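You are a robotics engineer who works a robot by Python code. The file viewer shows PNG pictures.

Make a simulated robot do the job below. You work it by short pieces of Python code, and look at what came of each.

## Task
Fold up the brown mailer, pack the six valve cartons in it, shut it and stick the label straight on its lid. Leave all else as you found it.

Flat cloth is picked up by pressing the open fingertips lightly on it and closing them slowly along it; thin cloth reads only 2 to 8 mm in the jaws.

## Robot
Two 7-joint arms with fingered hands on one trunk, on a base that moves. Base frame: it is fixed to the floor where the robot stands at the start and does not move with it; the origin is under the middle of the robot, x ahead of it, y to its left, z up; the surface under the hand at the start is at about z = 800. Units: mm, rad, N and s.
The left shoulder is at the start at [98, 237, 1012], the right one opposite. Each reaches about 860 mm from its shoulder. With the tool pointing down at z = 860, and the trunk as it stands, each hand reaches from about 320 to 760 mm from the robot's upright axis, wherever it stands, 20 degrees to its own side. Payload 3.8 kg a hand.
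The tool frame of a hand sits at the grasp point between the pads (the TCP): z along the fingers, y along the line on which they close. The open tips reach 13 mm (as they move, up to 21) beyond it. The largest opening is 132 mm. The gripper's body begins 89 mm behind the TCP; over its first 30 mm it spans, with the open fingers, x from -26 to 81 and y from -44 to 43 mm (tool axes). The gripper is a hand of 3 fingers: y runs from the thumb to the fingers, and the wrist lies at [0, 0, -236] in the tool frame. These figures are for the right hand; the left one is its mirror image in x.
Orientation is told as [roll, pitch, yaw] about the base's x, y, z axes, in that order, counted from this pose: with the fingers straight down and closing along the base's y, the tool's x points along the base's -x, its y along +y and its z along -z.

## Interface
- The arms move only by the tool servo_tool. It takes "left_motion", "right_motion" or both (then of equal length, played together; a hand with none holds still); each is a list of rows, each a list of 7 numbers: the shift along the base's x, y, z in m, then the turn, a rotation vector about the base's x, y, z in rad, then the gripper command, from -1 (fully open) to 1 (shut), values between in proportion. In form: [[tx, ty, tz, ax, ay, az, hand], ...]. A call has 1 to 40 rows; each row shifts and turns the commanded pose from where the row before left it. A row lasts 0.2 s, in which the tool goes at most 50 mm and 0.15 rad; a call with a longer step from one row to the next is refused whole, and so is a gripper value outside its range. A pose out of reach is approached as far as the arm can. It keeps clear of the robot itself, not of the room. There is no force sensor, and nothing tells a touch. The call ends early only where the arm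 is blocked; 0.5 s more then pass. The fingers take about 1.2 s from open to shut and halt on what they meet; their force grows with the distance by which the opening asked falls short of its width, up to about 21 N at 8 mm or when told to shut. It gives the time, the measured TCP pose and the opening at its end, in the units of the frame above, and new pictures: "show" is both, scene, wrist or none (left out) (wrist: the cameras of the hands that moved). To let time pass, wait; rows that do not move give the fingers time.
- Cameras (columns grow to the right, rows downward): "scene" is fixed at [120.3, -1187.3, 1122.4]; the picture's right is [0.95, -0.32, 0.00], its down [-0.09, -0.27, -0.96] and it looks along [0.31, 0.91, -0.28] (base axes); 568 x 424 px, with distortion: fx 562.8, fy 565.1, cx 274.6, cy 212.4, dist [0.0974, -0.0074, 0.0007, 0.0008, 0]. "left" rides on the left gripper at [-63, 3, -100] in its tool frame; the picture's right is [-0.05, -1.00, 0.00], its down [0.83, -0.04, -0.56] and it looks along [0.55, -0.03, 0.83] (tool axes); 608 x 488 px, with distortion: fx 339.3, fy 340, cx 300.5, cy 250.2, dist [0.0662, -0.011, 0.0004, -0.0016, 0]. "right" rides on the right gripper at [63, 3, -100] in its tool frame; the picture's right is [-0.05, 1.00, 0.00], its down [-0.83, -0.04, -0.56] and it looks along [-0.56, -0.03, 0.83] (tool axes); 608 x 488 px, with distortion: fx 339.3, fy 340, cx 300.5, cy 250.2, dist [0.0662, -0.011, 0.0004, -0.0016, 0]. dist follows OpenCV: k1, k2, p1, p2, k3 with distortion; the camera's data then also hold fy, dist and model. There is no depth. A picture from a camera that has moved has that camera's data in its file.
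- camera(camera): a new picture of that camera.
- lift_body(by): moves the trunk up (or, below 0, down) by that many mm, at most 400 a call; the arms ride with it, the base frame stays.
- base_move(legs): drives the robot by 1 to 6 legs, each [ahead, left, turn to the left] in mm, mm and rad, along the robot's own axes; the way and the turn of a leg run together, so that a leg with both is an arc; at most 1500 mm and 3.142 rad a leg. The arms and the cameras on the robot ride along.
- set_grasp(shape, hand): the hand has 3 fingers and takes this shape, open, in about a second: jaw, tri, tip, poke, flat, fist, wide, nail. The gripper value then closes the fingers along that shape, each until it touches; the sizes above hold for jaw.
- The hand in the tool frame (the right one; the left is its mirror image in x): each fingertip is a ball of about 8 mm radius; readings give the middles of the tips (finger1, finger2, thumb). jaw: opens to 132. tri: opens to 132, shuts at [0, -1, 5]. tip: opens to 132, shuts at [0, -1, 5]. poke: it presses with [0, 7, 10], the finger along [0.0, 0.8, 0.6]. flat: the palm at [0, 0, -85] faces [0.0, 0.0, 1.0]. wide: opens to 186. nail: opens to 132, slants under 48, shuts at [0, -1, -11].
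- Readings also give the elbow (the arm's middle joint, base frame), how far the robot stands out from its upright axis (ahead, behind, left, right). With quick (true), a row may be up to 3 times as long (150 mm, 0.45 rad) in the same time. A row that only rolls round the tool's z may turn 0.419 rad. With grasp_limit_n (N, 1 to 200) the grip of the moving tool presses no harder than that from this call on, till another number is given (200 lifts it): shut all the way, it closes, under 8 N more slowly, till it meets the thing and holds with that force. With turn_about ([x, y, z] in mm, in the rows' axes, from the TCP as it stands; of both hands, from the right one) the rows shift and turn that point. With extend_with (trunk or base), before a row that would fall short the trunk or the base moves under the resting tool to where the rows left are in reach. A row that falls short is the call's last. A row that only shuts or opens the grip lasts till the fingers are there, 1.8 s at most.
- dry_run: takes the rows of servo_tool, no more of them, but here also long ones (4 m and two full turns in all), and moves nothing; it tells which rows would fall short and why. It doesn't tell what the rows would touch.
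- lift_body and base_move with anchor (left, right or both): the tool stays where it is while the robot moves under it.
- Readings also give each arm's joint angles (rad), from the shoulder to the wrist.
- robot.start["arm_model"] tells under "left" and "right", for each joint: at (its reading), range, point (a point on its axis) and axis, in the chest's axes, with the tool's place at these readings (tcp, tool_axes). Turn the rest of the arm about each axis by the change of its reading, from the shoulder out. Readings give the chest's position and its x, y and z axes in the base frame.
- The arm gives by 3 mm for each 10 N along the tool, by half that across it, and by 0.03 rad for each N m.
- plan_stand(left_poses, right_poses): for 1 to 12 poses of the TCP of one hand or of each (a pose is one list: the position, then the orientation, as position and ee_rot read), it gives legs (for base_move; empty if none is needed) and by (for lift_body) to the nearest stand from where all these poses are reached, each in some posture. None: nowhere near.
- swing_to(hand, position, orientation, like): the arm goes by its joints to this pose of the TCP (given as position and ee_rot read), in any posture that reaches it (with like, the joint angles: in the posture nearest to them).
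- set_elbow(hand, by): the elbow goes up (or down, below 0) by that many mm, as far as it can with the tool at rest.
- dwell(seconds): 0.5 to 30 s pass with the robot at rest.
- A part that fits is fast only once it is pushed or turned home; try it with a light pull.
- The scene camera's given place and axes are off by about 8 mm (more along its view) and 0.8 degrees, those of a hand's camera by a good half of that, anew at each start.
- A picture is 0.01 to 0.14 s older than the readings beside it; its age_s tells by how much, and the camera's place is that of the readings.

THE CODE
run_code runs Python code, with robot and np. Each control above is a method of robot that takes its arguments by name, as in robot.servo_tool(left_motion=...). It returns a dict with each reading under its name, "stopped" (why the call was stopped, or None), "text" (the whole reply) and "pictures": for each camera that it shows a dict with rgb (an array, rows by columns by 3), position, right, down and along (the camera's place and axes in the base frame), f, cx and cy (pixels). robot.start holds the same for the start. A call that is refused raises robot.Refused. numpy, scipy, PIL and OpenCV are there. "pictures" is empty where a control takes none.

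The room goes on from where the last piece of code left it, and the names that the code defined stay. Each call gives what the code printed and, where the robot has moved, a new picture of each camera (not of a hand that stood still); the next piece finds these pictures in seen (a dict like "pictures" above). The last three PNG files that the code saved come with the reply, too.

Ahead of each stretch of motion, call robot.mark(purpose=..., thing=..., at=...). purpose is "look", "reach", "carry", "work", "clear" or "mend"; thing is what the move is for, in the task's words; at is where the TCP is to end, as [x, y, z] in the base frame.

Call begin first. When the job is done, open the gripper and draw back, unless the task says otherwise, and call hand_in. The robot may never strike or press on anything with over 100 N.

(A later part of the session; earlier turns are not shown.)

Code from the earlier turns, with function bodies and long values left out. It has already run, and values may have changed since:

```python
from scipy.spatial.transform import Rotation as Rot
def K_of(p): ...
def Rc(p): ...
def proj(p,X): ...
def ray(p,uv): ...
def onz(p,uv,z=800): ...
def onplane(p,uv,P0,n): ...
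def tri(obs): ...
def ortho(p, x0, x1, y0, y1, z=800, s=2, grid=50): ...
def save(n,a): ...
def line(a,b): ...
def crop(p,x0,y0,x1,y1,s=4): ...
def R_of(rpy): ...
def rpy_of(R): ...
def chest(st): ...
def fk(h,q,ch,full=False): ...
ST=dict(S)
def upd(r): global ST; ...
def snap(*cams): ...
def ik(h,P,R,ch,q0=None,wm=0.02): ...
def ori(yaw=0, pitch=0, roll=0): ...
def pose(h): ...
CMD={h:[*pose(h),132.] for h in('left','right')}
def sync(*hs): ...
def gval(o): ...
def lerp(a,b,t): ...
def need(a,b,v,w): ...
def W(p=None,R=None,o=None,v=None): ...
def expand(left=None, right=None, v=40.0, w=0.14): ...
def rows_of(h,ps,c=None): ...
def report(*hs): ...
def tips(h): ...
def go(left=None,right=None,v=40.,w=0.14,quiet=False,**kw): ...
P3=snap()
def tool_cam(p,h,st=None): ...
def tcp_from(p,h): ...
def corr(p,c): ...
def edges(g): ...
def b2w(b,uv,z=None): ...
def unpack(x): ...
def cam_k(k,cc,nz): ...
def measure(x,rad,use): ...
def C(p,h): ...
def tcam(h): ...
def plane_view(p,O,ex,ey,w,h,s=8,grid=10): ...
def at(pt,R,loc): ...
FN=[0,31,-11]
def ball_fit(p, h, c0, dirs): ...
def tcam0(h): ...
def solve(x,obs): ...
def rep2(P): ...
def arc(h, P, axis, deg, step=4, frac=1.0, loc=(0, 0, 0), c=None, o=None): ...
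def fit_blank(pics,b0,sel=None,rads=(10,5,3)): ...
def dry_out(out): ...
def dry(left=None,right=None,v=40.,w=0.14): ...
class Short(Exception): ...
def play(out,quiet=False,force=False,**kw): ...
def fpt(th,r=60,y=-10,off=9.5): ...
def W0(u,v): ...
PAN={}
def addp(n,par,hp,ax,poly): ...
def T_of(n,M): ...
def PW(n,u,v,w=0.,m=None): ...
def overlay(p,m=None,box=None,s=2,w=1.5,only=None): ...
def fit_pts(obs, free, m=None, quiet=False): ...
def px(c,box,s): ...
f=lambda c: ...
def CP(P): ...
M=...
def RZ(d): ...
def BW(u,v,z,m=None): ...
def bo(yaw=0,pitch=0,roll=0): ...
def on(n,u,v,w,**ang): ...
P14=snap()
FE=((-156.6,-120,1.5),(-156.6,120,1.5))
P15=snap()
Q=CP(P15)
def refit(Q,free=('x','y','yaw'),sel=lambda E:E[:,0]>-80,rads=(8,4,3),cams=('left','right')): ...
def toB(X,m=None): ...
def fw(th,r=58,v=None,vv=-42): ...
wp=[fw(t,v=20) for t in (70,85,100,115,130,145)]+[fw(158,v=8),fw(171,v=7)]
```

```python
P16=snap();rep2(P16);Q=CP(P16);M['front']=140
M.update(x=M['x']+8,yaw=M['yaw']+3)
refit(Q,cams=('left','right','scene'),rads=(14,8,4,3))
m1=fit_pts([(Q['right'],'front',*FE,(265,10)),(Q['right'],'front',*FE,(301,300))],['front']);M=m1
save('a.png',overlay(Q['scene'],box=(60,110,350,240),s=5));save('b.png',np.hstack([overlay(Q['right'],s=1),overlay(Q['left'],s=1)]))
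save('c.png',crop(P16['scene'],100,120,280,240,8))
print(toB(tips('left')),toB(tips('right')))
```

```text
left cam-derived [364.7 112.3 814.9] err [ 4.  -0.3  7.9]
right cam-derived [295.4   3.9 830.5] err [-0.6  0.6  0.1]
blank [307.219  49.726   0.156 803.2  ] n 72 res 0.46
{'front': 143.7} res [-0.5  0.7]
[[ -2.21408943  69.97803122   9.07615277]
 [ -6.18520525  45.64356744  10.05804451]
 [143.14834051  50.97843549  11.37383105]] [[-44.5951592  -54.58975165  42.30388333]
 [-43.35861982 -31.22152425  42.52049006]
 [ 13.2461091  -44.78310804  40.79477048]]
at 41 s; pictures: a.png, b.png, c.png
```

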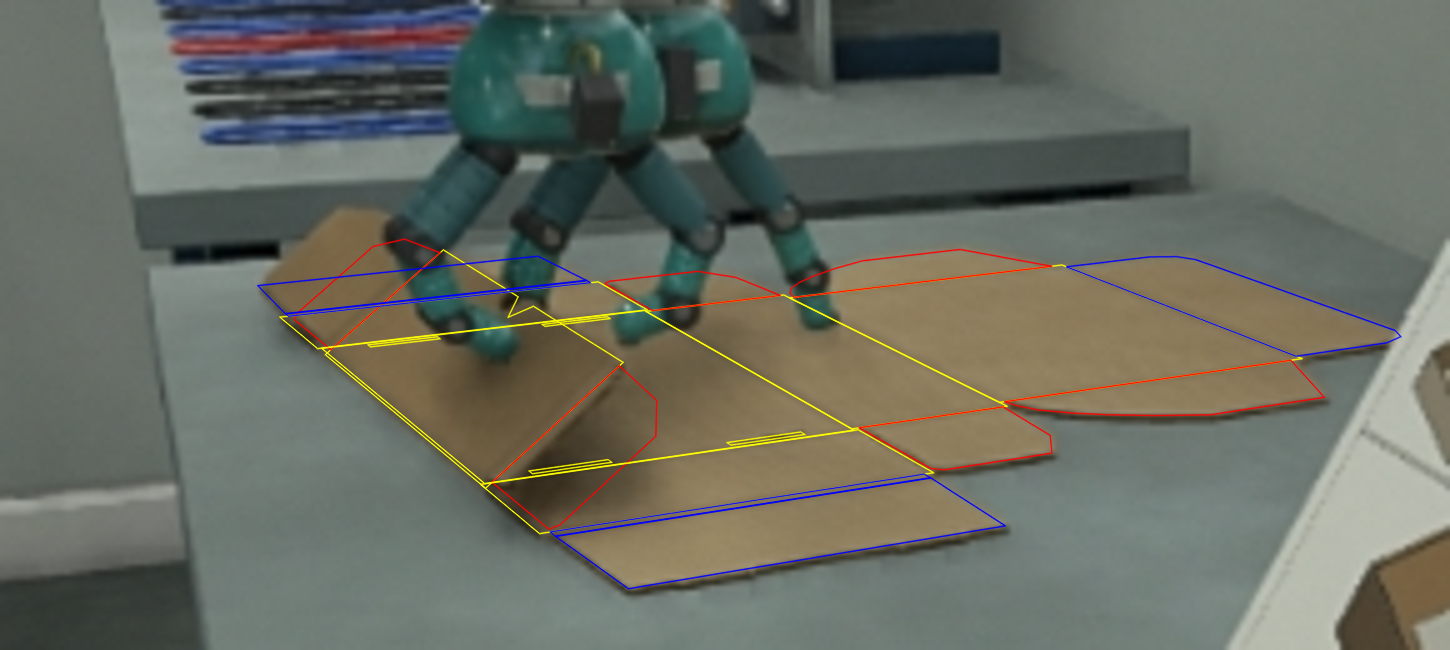

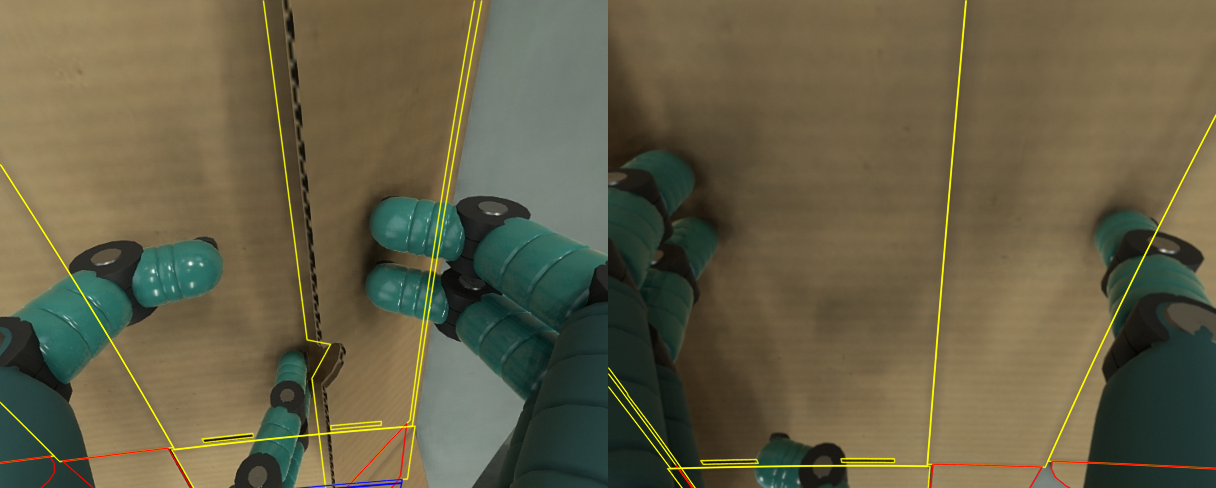

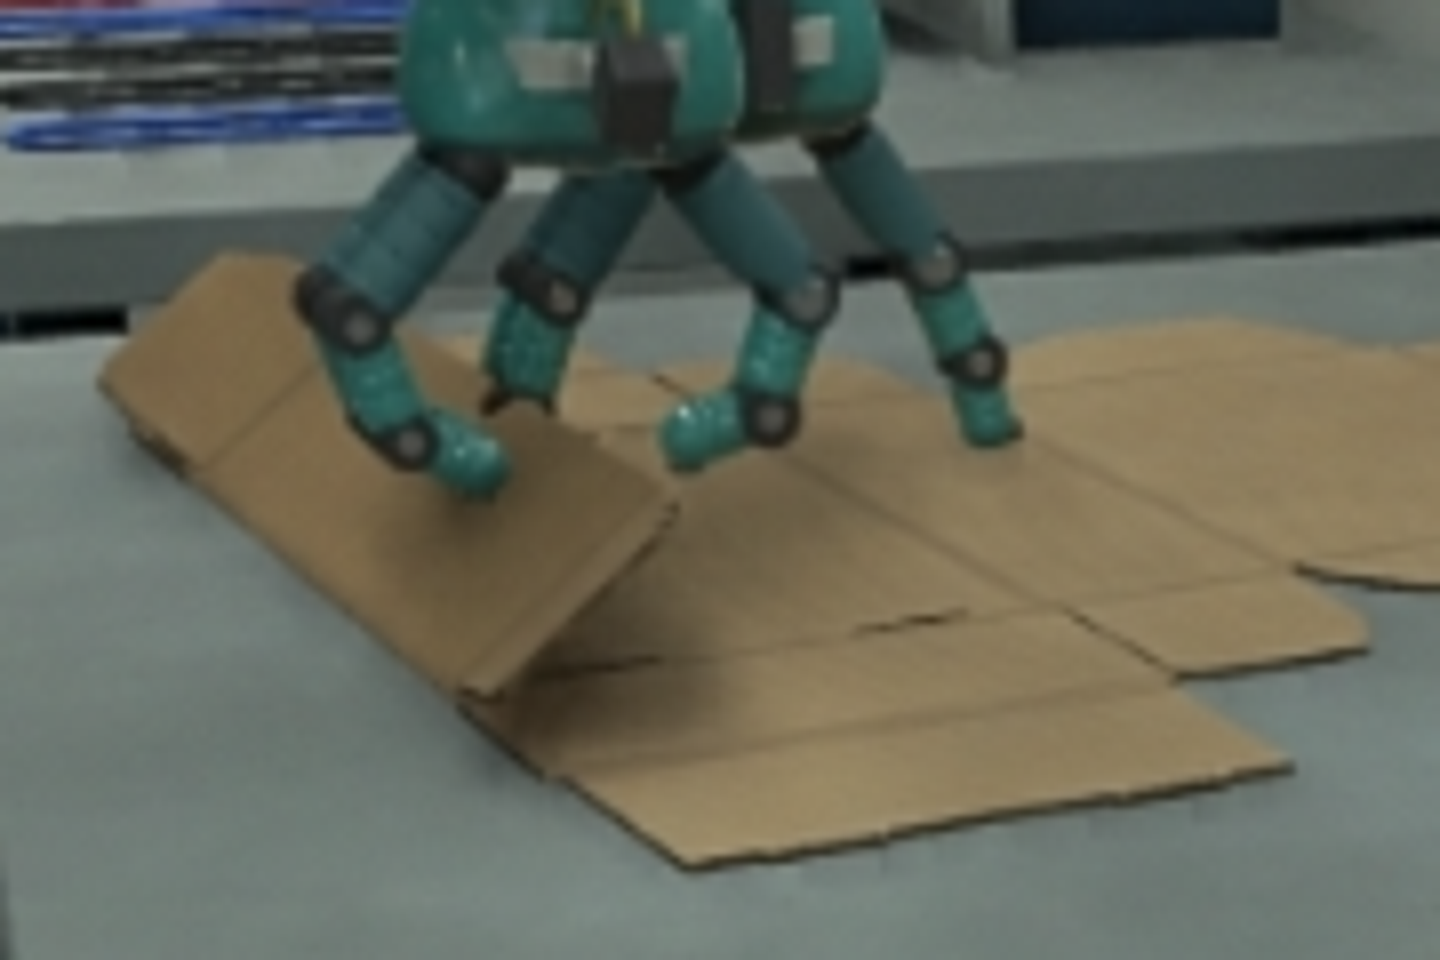

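```python
wp=[fw(t,56,vv=-43) for t in (125,105,85,62)]
robot.mark(purpose='clear',thing='brown mailer front wall',at=wp[-1][0].round().tolist())
go(None,wp,v=20)
P17=snap();rep2(P17);Q=CP(P17);M['front']=73
refit(Q,cams=('left','right','scene'))
save('a.png',overlay(Q['scene'],box=(60,110,350,240),s=5));save('b.png',np.hstack([overlay(Q['right'],s=1),overlay(Q['left'],s=1)]))
```

```text
NOTE ["right joints allow a turn about the tool's z of: [5.236, -1.222]"]
right pos [229.7  -5.6 835.3] err [-1.6  0.2 -4.7] rot err [ 0.2 -1.  -0.3] open 43.3 tips [[11.5, 30.4, -9.6], [-12.0, 29.8, -10.9], [-0.7, -30.9, -12.2]] 
    q [1.491, 0.702, -1.403, 1.847, 1.216, -1.365, -1.791] elb [135.4, -301.4, 1125.6] t 43.5
left cam-derived [364.4 112.1 816.1] err [ 3.7 -0.4  9.1]
right cam-derived [230.1  -6.  835.3] err [-1.2 -0.2 -4.6]
blank [307.552  46.866   0.152 803.2  ] n 82 res 0.26
at 44 s; pictures: scene, right, a.png, b.png
```

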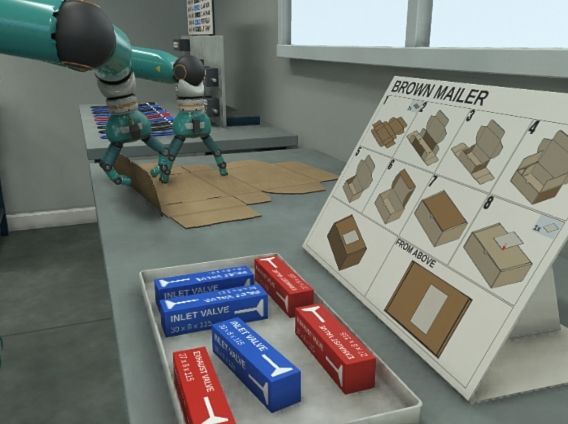

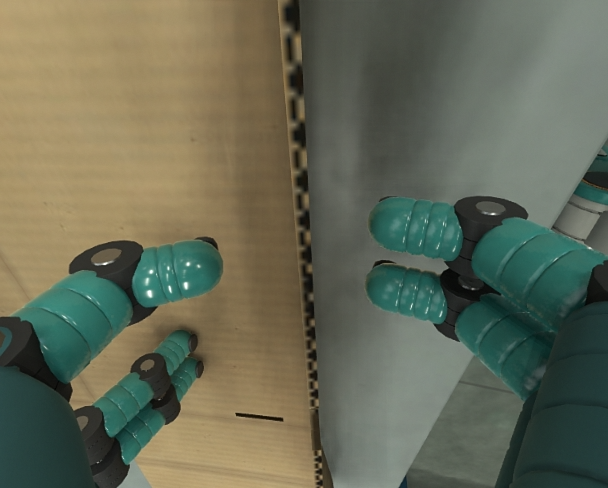

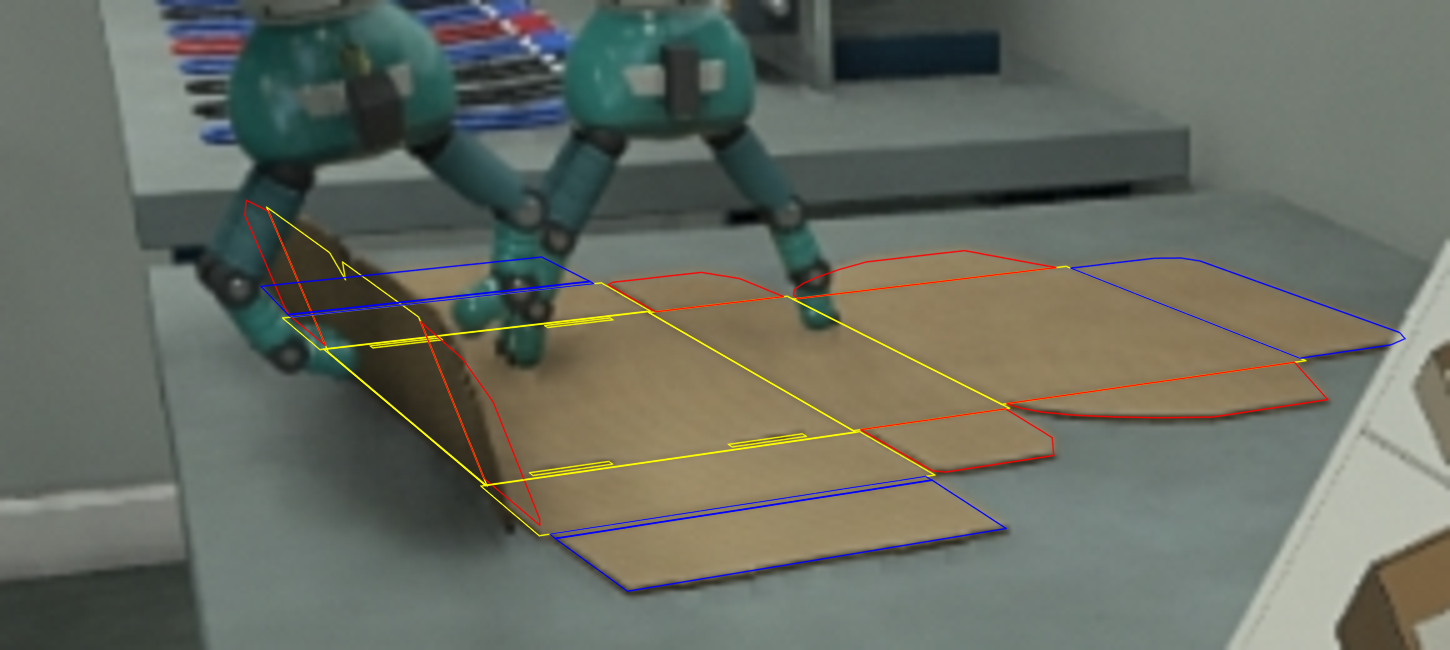

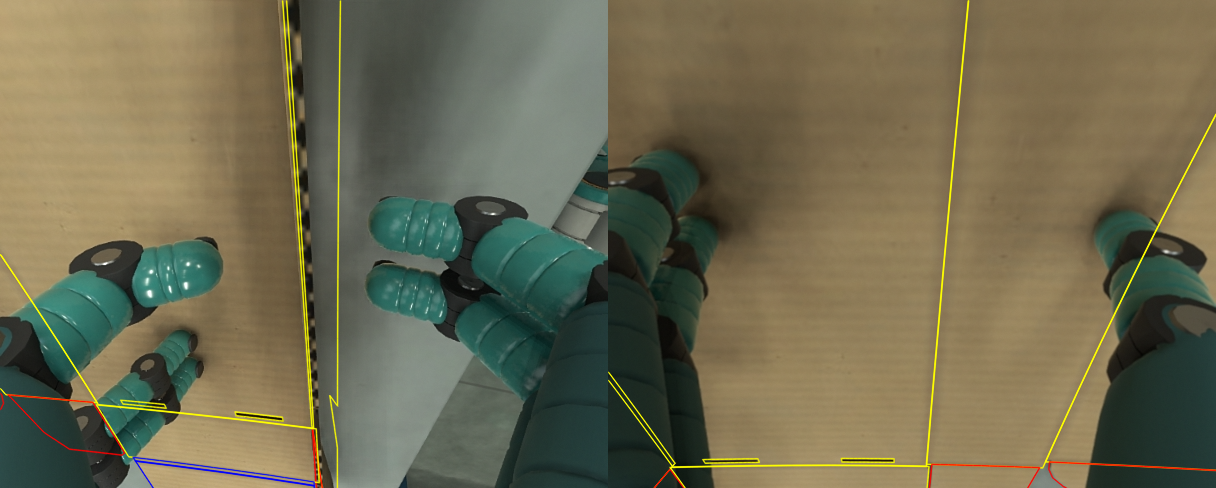

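```python
sync('right')
M=fit_pts([(Q['right'],'front',*FE,(279,10)),(Q['right'],'front',*FE,(304,300))],['front'])
M=fit_pts([(Q['scene'],'feR',(-86,-204,0),px((510,528),(60,110),5))],['feR'])
save('a.png',crop(P17['scene'],100,130,200,230,10))
# finger joint positions from the scene picture at the pin (open jaw) and earlier ones
for nm,P,h,st in(('open',P17,'left',None),):
    p,R=tcp_from(P[h],h)
    save('b.png',plane_view(C(P['scene'],'scene'),p+R@[0,0,-100],R@[0,-1,0],R@[0,0,1],260,320,4,20))
p,R=tcp_from(P3['right'],'right')
save('c.png',plane_view(C(P3['scene'],'scene'),p+R@[0,0,-100],R@[0,-1,0],R@[0,0,1],260,320,4,20))
```

```text
{'front': 79.0} res [ 1.4 -2.4]
{'feR': -8.0} res [0.3 1.1]
at 44 s; pictures: a.png, b.png, c.png
```

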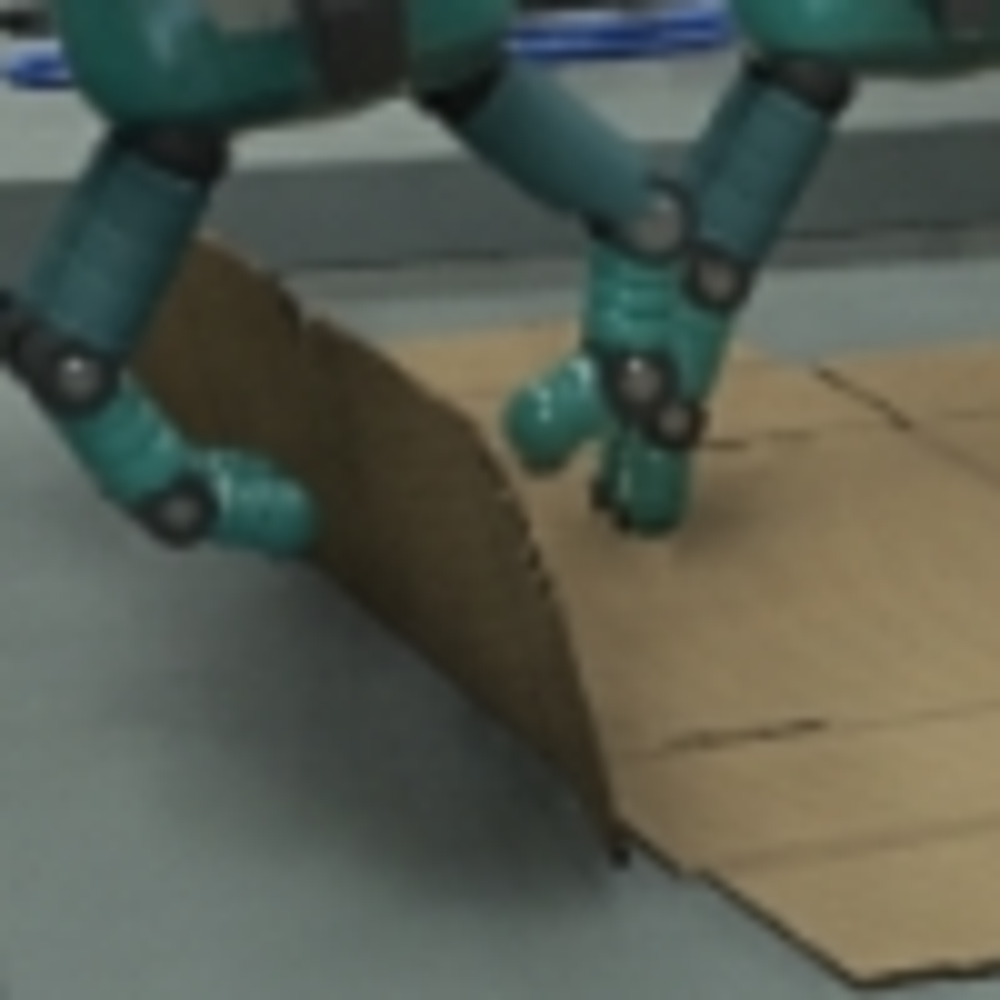

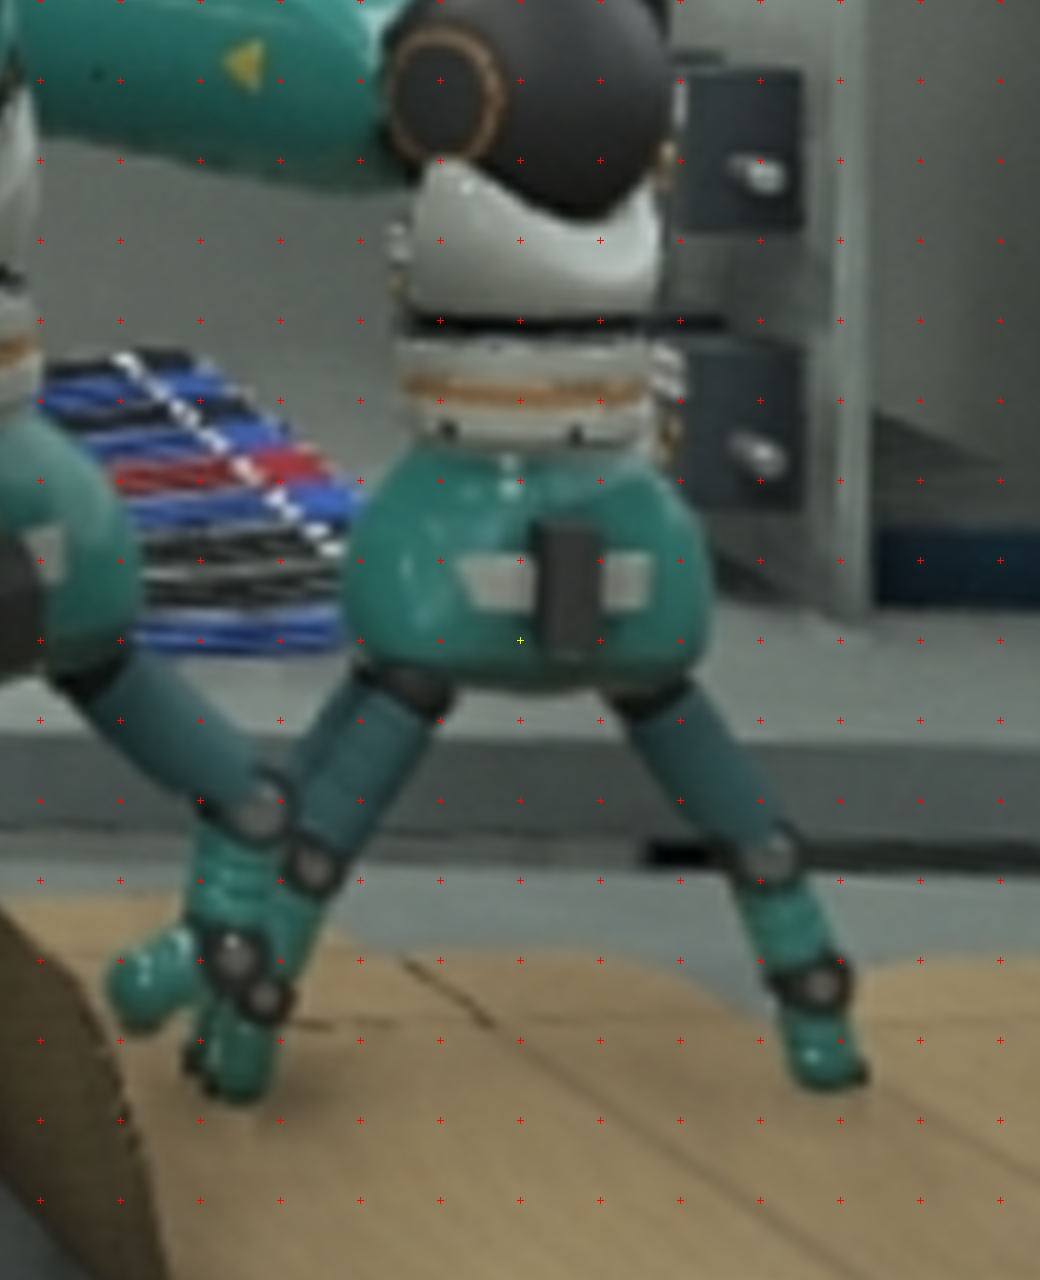

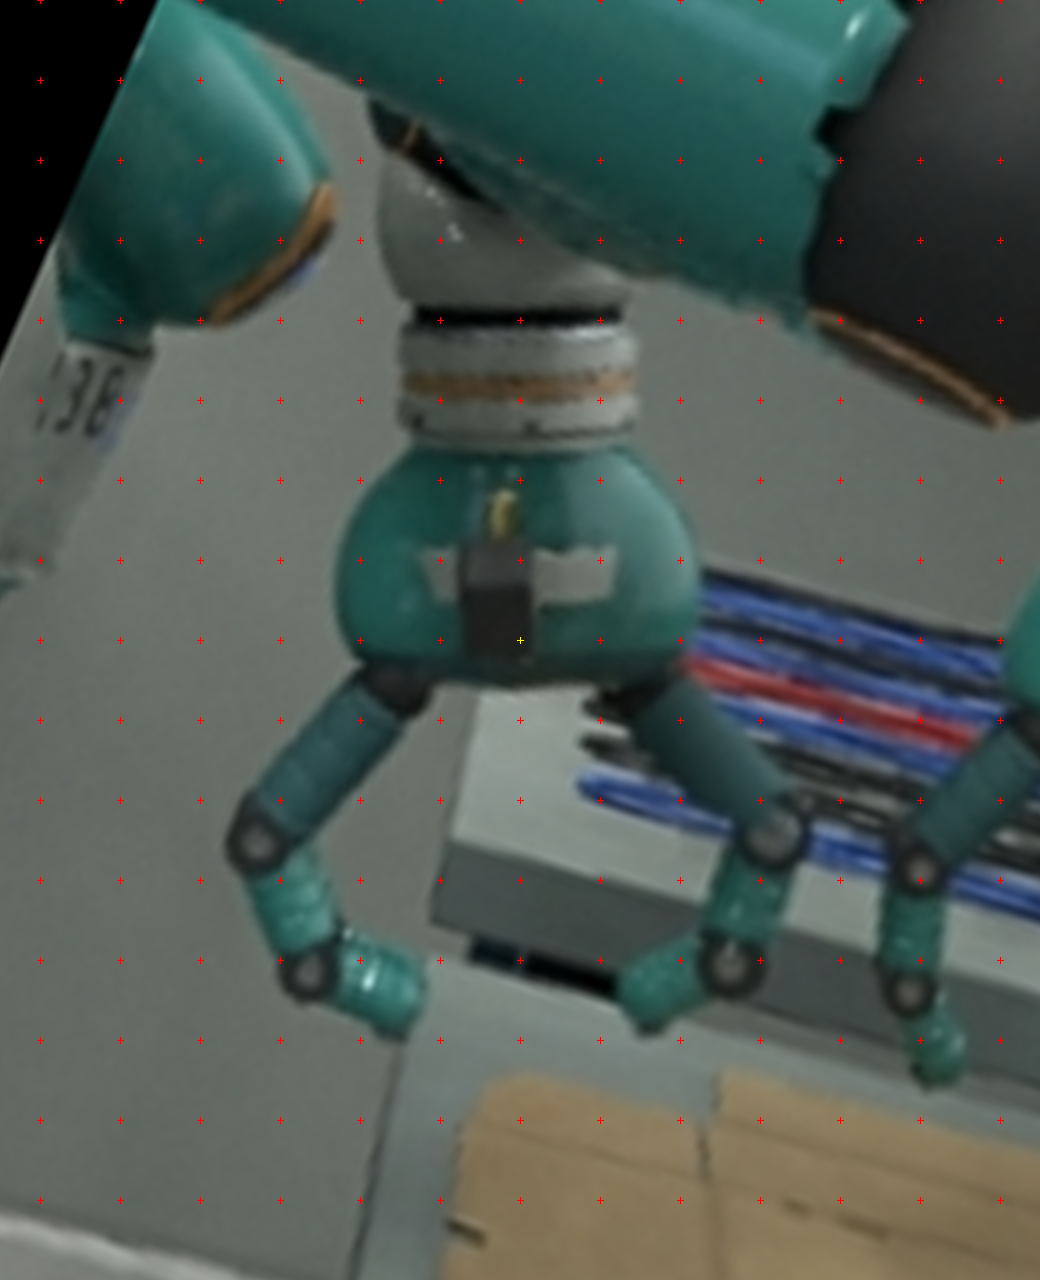

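```python
from matplotlib.path import Path as MPath
```

```text
Traceback (most recent call last):
  File "code38", line 2, in <module>
    from matplotlib.path import Path as MPath
ModuleNotFoundError: No module named 'matplotlib'
at 44 s; pictures: none, as the robot has not moved
```

```python
SHAPE={'left':'jaw','right':'nail'}
def digit(o,shape,thumb):
    nail=shape=='nail' and o<48
    tip=np.array([o/2+(9 if thumb else 8.3),-11. if nail else (4. if thumb else 5.)])
    sl=np.radians((60 if thumb else 70) if nail else np.interp(o,[0,50,132],[32,20,-6] if thumb else [48,38,-10]))
    d=tip+22*np.array([np.sin(sl),-np.cos(sl)]);b=np.array([29,-90.]);v=d-b;L=min(np.linalg.norm(v),84.9);e=v/np.linalg.norm(v)
    a=(52**2-33**2+L*L)/(2*L);hh=np.sqrt(max(52**2-a*a,0));m=b+a*e+hh*np.array([e[1],-e[0]])
    return b,m,d,tip
def spheres(h,o,shape=None):
    shape=shape or SHAPE[h];out=[];tag=[];sx=1 if h=='right' else -1
    for nm,x0,sg in(('f1',12*sx,1),('f2',-12*sx,1),('th',0,-1)):
        J=digit(o,shape,sg<0)
        for k,(a,b_,r0,r1,n) in enumerate(((J[0],J[1],11,10,7),(J[1],J[2],10,9,5),(J[2],J[3],9,8,4))):
            for t in np.arange(n)/n:
                p=a+(b_-a)*t;out.append([x0,sg*p[0],p[1],r0+(r1-r0)*t]);tag.append(nm+str(k))
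        out.append([x0,sg*J[3][0],J[3][1],8.3]);tag.append(nm+'tip')
    for y in(-19,0,19):
        out.append([0,y,-115,28]);tag.append('palm')
    for y in(-28,-14,0,14,28):
        for x0 in(-12,12): out.append([x0,y,-103,15]);tag.append('palm')
    for z,r in((-140,30),(-165,31),(-200,34),(-236,40)): out.append([0,0,z,r]);tag.append('wrist')
    for x0,z in((40,-113),(55,-113),(69,-108),(69,-120)): out.append([x0*sx,0,z,13]);tag.append('cam')
    return np.array(out,float),np.array(tag)
def hand_w(h,ps,shape=None):
    s,tag=spheres(h,ps[2],shape);return s[:,:3]@ps[1].T+ps[0],s[:,3],tag
def poly_dist(P,poly):
    a=poly[:,:2];b_=np.roll(a,-1,0);d=b_-a;q=P[:,None,:2]-a
    t=np.clip((q*d).sum(-1)/(d*d).sum(-1),0,1);e=np.linalg.norm(q-t[...,None]*d,axis=-1).min(1)
    c=((a[:,1]>P[:,None,1])!=(b_[:,1]>P[:,None,1]))&(P[:,None,0]<a[:,0]+(P[:,None,1]-a[:,1])*d[:,0]/np.where(d[:,1]==0,1e-9,d[:,1]))
    e[c.sum(1)%2==1]=0;return np.hypot(e,P[:,2])-1.5
def clear(h,ps,m,skip=(),other=None,shape=None,pans=None):
    X,r,tag=hand_w(h,ps,shape);res={}
    ok=np.array([not any(t.startswith(s) for s in skip) for t in tag])
    for n in pans or PAN:
        if n.startswith('slot'):continue
        R,t=T_of(n,m);d=(poly_dist((X-t)@R,PAN[n][3])-r)[ok];i=d.argmin();res[n]=(round(float(d[i]),1),str(tag[ok][i]))
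    d=X[:,2]-r-800;i=d.argmin();res['table']=(round(float(d[i]),1),str(tag[i]))
    if other is not None:
        Y,r2,t2=hand_w('left' if h=='right' else 'right',other);D=np.linalg.norm(X[:,None]-Y,axis=-1)-r[:,None]-r2;i,j=np.unravel_index(D.argmin(),D.shape);res['other']=(round(float(D[i,j]),1),str(tag[i])+'/'+str(t2[j]))
    return sorted(res.items(),key=lambda kv:kv[1][0])
def TH(o,shape='jaw'): t=digit(o,shape,True)[3];return np.array([0,-t[0],t[1]])
def FI(o,shape='jaw'): t=digit(o,shape,False)[3];return np.array([0,t[0],t[1]])
def side_R(el,roll,yaw=0,s=1):
    # hand from side s (+1 left), axis el degrees above level, thumb underneath at roll 0; roll follows the back wall
    y0=Rot.from_euler('y',-roll,degrees=True).as_matrix()
    B=np.array([[0,0,0],[0,0,-s],[0,1,0]],float);B[:,0]=np.cross(B[:,1],B[:,2])
    return RZ(M['yaw']+yaw*s)@Rot.from_euler('x',el*s,degrees=True).as_matrix()@y0@B
Rpin=bo(0,-20);pinR=[at(BW(-25,-10,811),Rpin,[0,0,4.5]),Rpin,132.]
print(clear('right',pinR,{**M,'back':140,'lid':-25},skip=('f1tip','f2tip','thtip'))[:6])
for th in(12,30,50,70,90,110,125,140):
    m={**M,'back':th,'lid':min(0,115-th)};X=on('back',81.2+78,110,-9.7,back=th);best=[]
    for el in range(5,60,5):
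        for dr in(-30,-15,0,15):
            for yw in(-15,0,15,30):
                R=side_R(el,th+dr,yw);ps=[at(X,R,TH(30)),R,30.]
                c=clear('left',ps,m,skip=('thtip','th2'),other=pinR,pans=('back','lid','wingL','beL','floor','outL','inL','front','feL'));best.append((c[0][1][0],el,dr,yw,c[:2]))
    best.sort(key=lambda b:-b[0]);print(th);[print('   ',b) for b in best[:4]]
```

```text
[('tuck', (-2.0, 'wrist')), ('table', (-1.9, 'f1tip')), ('floor', (0.2, 'f12')), ('lid', (13.2, 'wrist')), ('front', (18.4, 'cam')), ('back', (36.4, 'f22'))]
12
    (-1.9, 30, 0, 0, [('wingL', (-1.9, 'th1')), ('table', (-1.6, 'th1'))])
    (-2.1, 30, -15, -15, [('table', (-2.1, 'th1')), ('wingL', (-1.1, 'th1'))])
    (-2.2, 30, -30, -15, [('wingL', (-2.2, 'th1')), ('table', (-0.9, 'th1'))])
    (-2.4, 30, 15, 0, [('wingL', (-2.4, 'th1')), ('table', (0.0, 'thtip'))])
30
    (9.4, 15, 0, -15, [('wingL', (9.4, 'th1')), ('table', (11.2, 'th1'))])
    (8.7, 15, 15, -15, [('wingL', (8.7, 'th0')), ('lid', (12.7, 'th1'))])
    (8.5, 15, -15, -15, [('table', (8.5, 'th1')), ('wingL', (9.0, 'th1'))])
    (7.6, 15, -30, -15, [('table', (7.6, 'th1')), ('wingL', (7.7, 'palm'))])
50
    (15.1, 5, -15, -15, [('wingL', (15.1, 'th1')), ('back', (16.1, 'th1'))])
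    (14.6, 5, 0, -15, [('table', (14.6, 'cam')), ('wingL', (15.4, 'th1'))])
    (14.0, 10, 0, -15, [('wingL', (14.0, 'th1')), ('back', (16.5, 'th1'))])
    (12.5, 10, -15, -15, [('wingL', (12.5, 'palm')), ('back', (15.3, 'th1'))])
70
    (16.8, 5, -15, -15, [('wingL', (16.8, 'th1')), ('beL', (16.9, 'cam'))])
    (16.3, 10, 0, -15, [('wingL', (16.3, 'th1')), ('back', (18.0, 'th1'))])
    (16.0, 10, -15, -15, [('wingL', (16.0, 'th1')), ('back', (17.0, 'th1'))])
    (14.9, 15, 15, -15, [('wingL', (14.9, 'th1')), ('lid', (16.7, 'th1'))])
90
    (17.9, 15, 0, -15, [('wingL', (17.9, 'th1')), ('back', (19.4, 'th1'))])
    (17.6, 10, -15, -15, [('beL', (17.6, 'cam')), ('wingL', (17.7, 'th1'))])
    (16.9, 20, 15, -15, [('beL', (16.9, 'f10')), ('wingL', (17.0, 'th1'))])
    (16.6, 10, 0, -15, [('beL', (16.6, 'palm')), ('wingL', (18.0, 'th1'))])
110
    (18.8, 25, 0, -15, [('wingL', (18.8, 'f20')), ('lid', (20.9, 'th1'))])
    (18.4, 20, 0, -15, [('beL', (18.4, 'f10')), ('wingL', (19.9, 'th1'))])
    (17.4, 15, -15, -15, [('wingL', (17.4, 'f20')), ('beL', (18.9, 'cam'))])
    (14.6, 20, 0, 0, [('wingL', (14.6, 'palm')), ('back', (17.2, 'th1'))])
125
    (19.7, 20, -15, -15, [('wingL', (19.7, 'th1')), ('lid', (20.7, 'th1'))])
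    (16.0, 35, 0, -15, [('wingL', (16.0, 'f20')), ('beL', (17.4, 'f10'))])
    (15.9, 25, -15, -15, [('wingL', (15.9, 'f20')), ('lid', (20.9, 'th1'))])
    (15.1, 30, 0, -15, [('beL', (15.1, 'f10')), ('wingL', (20.0, 'th1'))])
140
    (15.8, 25, -30, -15, [('wingL', (15.8, 'f20')), ('lid', (19.5, 'th1'))])
    (15.6, 35, -15, -15, [('wingL', (15.6, 'f20')), ('outL', (16.9, 'f1tip'))])
    (15.3, 30, -15, -15, [('outL', (15.3, 'f1tip')), ('floor', (15.6, 'f1tip'))])
    (12.7, 20, -30, -15, [('inL', (12.7, 'cam')), ('table', (15.8, 'cam'))])
at 44 s; pictures: none, as the robot has not moved
```

```python
Rg=bo(90,-11);gp=at(on('front',-81.2-55,45,0),Rg,[0,0,-11])
robot.mark(purpose='reach',thing='brown mailer front wall',at=gp.round().tolist())
L=[W(CMD['left'][0]+[0,0,22]),W(BW(45,190,885),bo(140))]
R_=[W(at(on('front',-81.2-55,-43,0),Rg,[0,0,-11]),Rg),W(gp)]
out=expand(L,R_,v=30)
print([clear('right',r,M,other=l)[:2] for l,r in zip(out['left'],out['right'])])
play(out)
r=upd(robot.base_move(legs=[[100,0,0]],anchor='right'));print(ST['robot x, y, heading']);report();sync()
P18=snap();Q=CP(P18)
```

```text
[[('front', (20.5, 'f1tip')), ('table', (41.5, 'f1tip'))], [('front', (20.5, 'f1tip')), ('table', (41.5, 'f1tip'))], [('front', (20.5, 'f2tip')), ('table', (41.5, 'f1tip'))], [('front', (20.5, 'f1tip')), ('table', (41.5, 'f1tip'))], [('front', (20.5, 'f1tip')), ('table', (41.5, 'f1tip'))], [('front', (20.5, 'f2tip')), ('table', (41.5, 'f1tip'))], [('front', (20.5, 'f1tip')), ('table', (41.5, 'f1tip'))], [('front', (20.5, 'f1tip')), ('table', (41.5, 'f1tip'))]]
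NOTE ["left joints allow a turn about the tool's z of: [4.712, -1.222]", "right joints allow a turn about the tool's z of: [5.061, -1.396]"]
left pos [325.3 242.2 891.5] err [2.1 0.7 6.5] rot err [-0.6  0.2  0.4] open 131.2 tips [[-12.2, 74.3, 4.6], [11.9, 74.5, 4.6], [0.1, -75.4, 4.0]] 
    q [1.346, 0.892, -1.018, 1.478, -1.747, 1.606, 1.859] elb [105.8, 441.5, 1122.0] t 45.6
right pos [212.3  77.  845. ] err [ 0.1 -0.8  0.2] rot err [-0.2  0.  -0.1] open 43.3 tips [[11.5, 30.4, -9.6], [-12.0, 29.8, -10.9], [-0.7, -30.9, -12.2]] 
    q [1.562, 0.475, -1.414, 1.754, 1.187, -1.415, -1.649] elb [148.6, -224.6, 1124.8] t 45.6
[-108.6, 38.2, 0.002]
left pos [424.9 240.1 891.1] err [101.7  -1.4   6.1] rot err [-0.5  0.   0.2] open 131.2 tips [[-12.2, 74.3, 4.6], [11.9, 74.5, 4.6], [0.1, -75.4, 4.0]] 
    q [1.347, 0.89, -1.019, 1.475, -1.747, 1.607, 1.855] elb [200.7, 444.0, 1119.9] t 48.2
right pos [211.3  76.4 844.4] err [-0.9 -1.4 -0.4] rot err [-0.2 -0.  -0.2] open 43.3 tips [[11.5, 30.4, -9.6], [-12.0, 29.8, -10.9], [-0.7, -30.9, -12.2]] 
    q [1.536, 0.438, -1.449, 2.053, 1.114, -1.525, -1.337] elb [249.1, -218.2, 1107.7] t 48.2
at 48 s; pictures: scene, right, left
```

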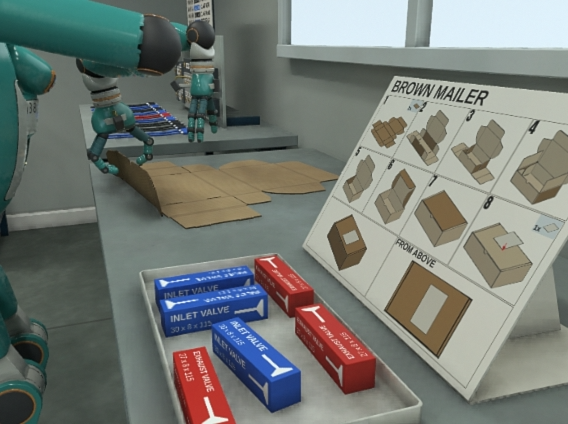

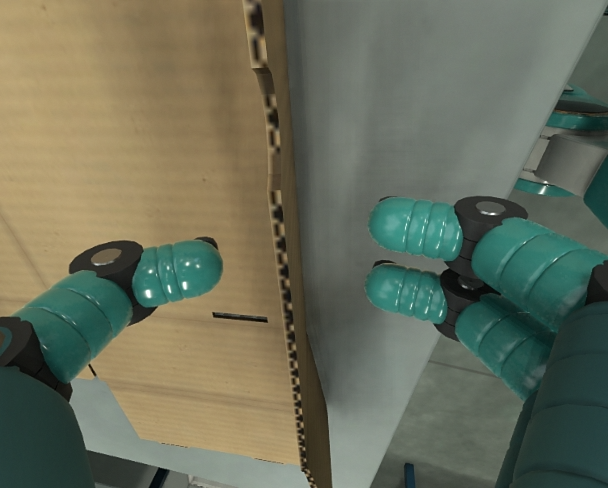

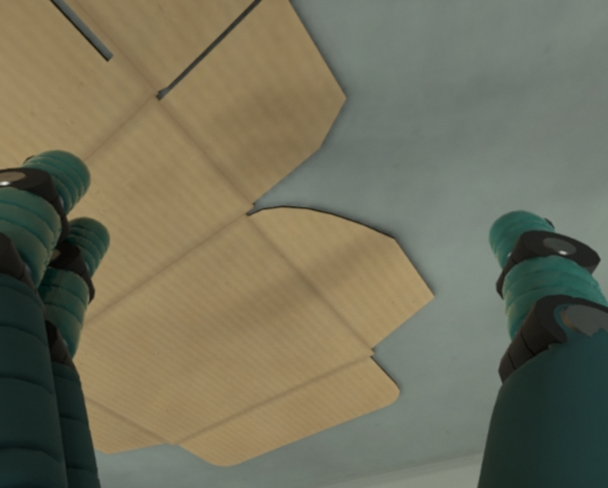

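```python
def quietplay():
    pass
refit(Q,cams=('left','right','scene'))
OL=34
def Lp(X,el,roll,yw=-10,o=None,v=None): R=side_R(el,roll,yw);return W(at(X,R,TH(o or OL)),R,o or OL,v)
st=Lp(BW(152,232,822),27,10)
mid=lerp(CMD['left'],[st[0],st[1],OL],0.75);mid[0][2]+=25
L=[W(*mid),st];R_=[W(o=20),W(o=0)]
out=expand(L,R_,v=30)
print([clear('left',l,M)[0] for l in out['left']])
robot.mark(purpose='reach',thing='brown mailer back wall',at=st[0].round().tolist())
play(out,grasp_limit_n=14)
P19=snap();Q=CP(P19)
save('a.png',overlay(Q['scene'],box=(60,110,350,240),s=5));save('b.png',np.hstack([overlay(Q['right'],s=1),overlay(Q['left'],s=1)]))
```

```text
blank [307.692  47.085   0.15  803.2  ] n 115 res 0.66
[('table', (69.4, 'thtip')), ('table', (61.8, 'thtip')), ('table', (55.5, 'thtip')), ('table', (50.6, 'thtip')), ('table', (47.1, 'thtip')), ('table', (45.0, 'thtip')), ('table', (44.3, 'thtip')), ('table', (33.4, 'thtip')), ('table', (23.2, 'thtip')), ('table', (10.1, 'th1'))]
NOTE ["left joints allow a turn about the tool's z of: [4.189, -1.92]", "right joints allow a turn about the tool's z of: [4.712, -1.745]"]
left pos [418.  290.9 846.5] err [-0.6 -0.4 -0.1] rot err [-0.1 -0.1 -0. ] open 35.4 tips [[-11.0, 25.8, 4.7], [11.8, 25.7, 4.5], [-0.2, -25.2, 3.6]] 
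    q [0.892, 0.864, -0.562, 0.869, -0.963, 1.504, 1.225] elb [134.7, 477.5, 1023.1] t 50.7
right pos [213.1  76.2 844. ] err [ 1.8 -0.2 -0.4] rot err [0. 0. 0.] open 1.6 tips [[12.5, 7.4, -10.8], [-12.7, 7.0, -10.2], [-0.3, -12.5, -10.9]] 
    q [1.538, 0.438, -1.449, 2.053, 1.114, -1.525, -1.337] elb [249.1, -218.2, 1107.7] t 50.7
at 51 s; pictures: scene, right, left, a.png, b.png
```

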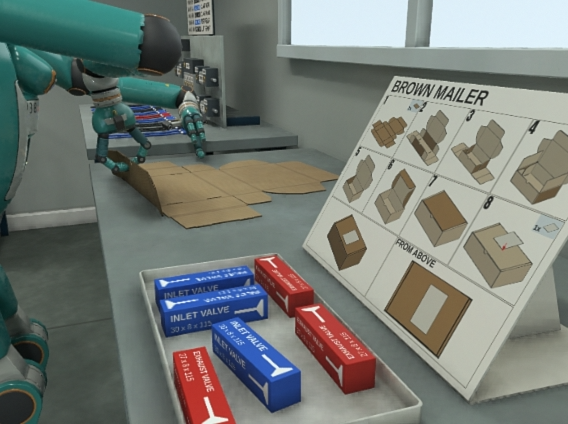

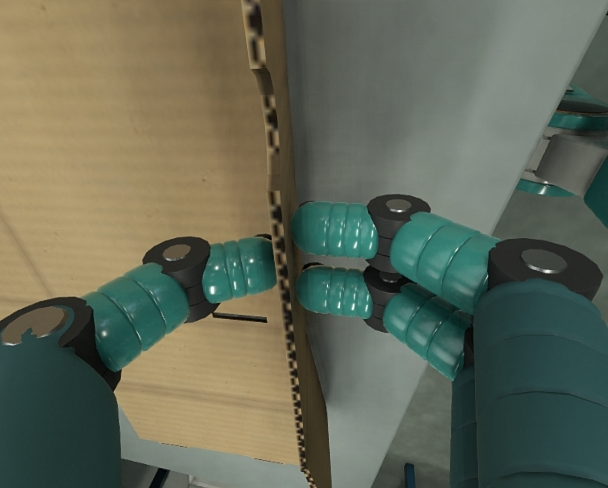

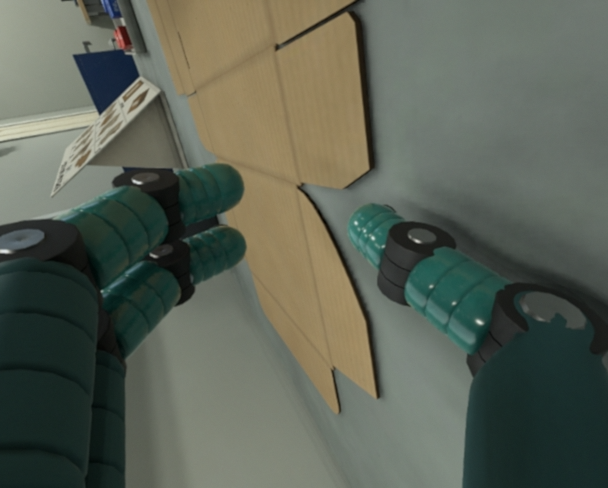

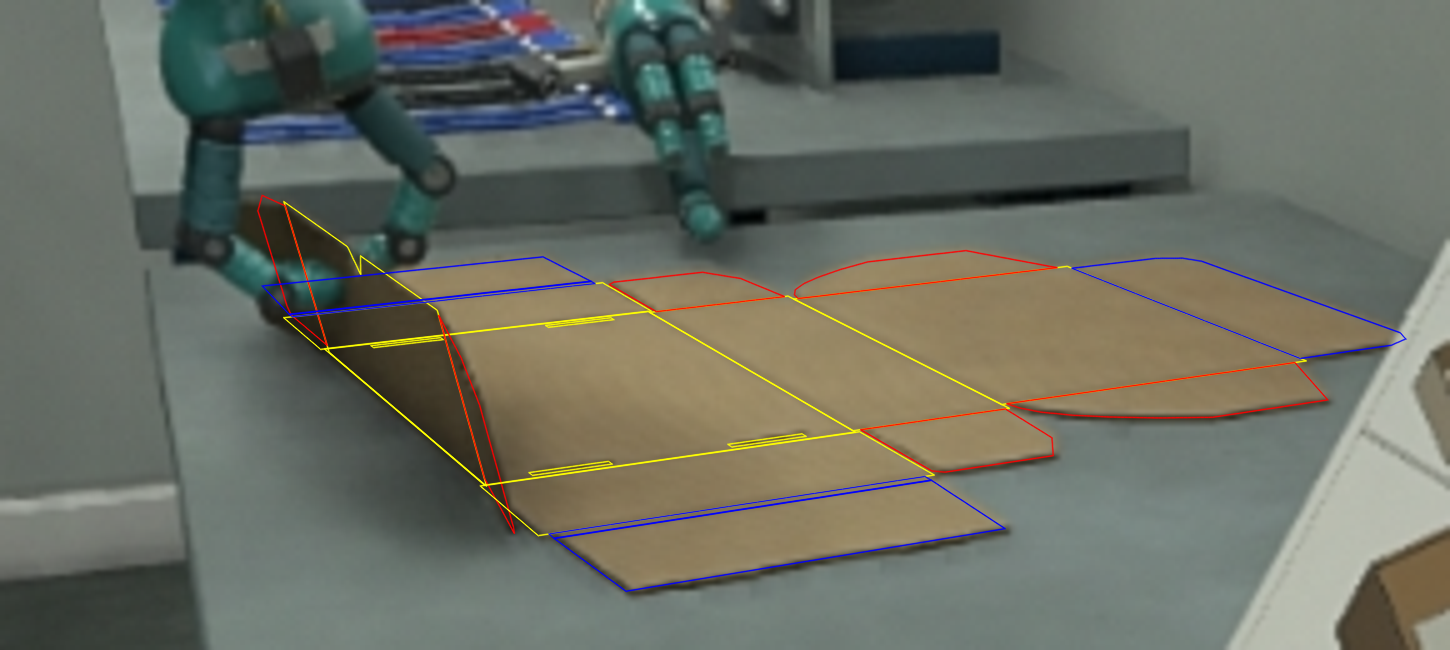

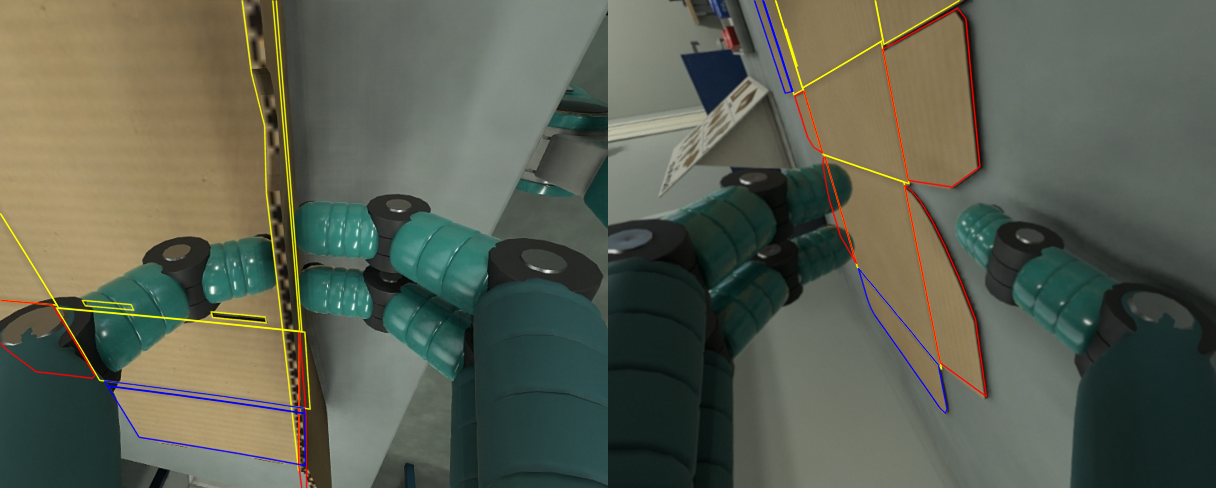

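```python
A0=BW(380,-108,800);A1=BW(76,-286,800);ax=(A0-A1)/np.linalg.norm(A0-A1)
R0hold=list(CMD['right'])
wp=arc('right',A0,ax,8.5,1.5)
robot.mark(purpose='work',thing='brown mailer',at=wp[-1][0].round().tolist())
go(None,wp,v=15)
P20=snap();Q=CP(P20)
def moved(m,P,axis,deg):
    R,t=T_of('floor',m);Rr=Rot.from_rotvec(axis*np.radians(deg)).as_matrix();e=Rot.from_matrix(Rr@R).as_euler('xyz',degrees=True);t=Rr@(t-P)+P
    return {**m,'roll':e[0],'pitch':e[1],'yaw':e[2],'x':t[0],'y':t[1],'z':t[2]}
m2=moved(M,A0,ax,8.5)
save('a.png',overlay(Q['scene'],m2,box=(60,90,350,240),s=5));save('b.png',overlay(Q['left'],m2,s=2))
```

```text
NOTE ["right joints allow a turn about the tool's z of: [4.712, -1.571]"]
right pos [219.2  68.8 899.4] err [1.2 0.7 1. ] rot err [-0.1 -0.1  0. ] open 0.2 tips [[12.0, 5.6, -11.6], [-12.1, 4.9, -10.8], [1.2, -10.2, -13.2]] 
    q [1.552, 0.585, -1.293, 2.114, 1.288, -1.471, -1.433] elb [246.4, -260.8, 1134.0] t 52.3
at 52 s; pictures: scene, right, a.png, b.png
```

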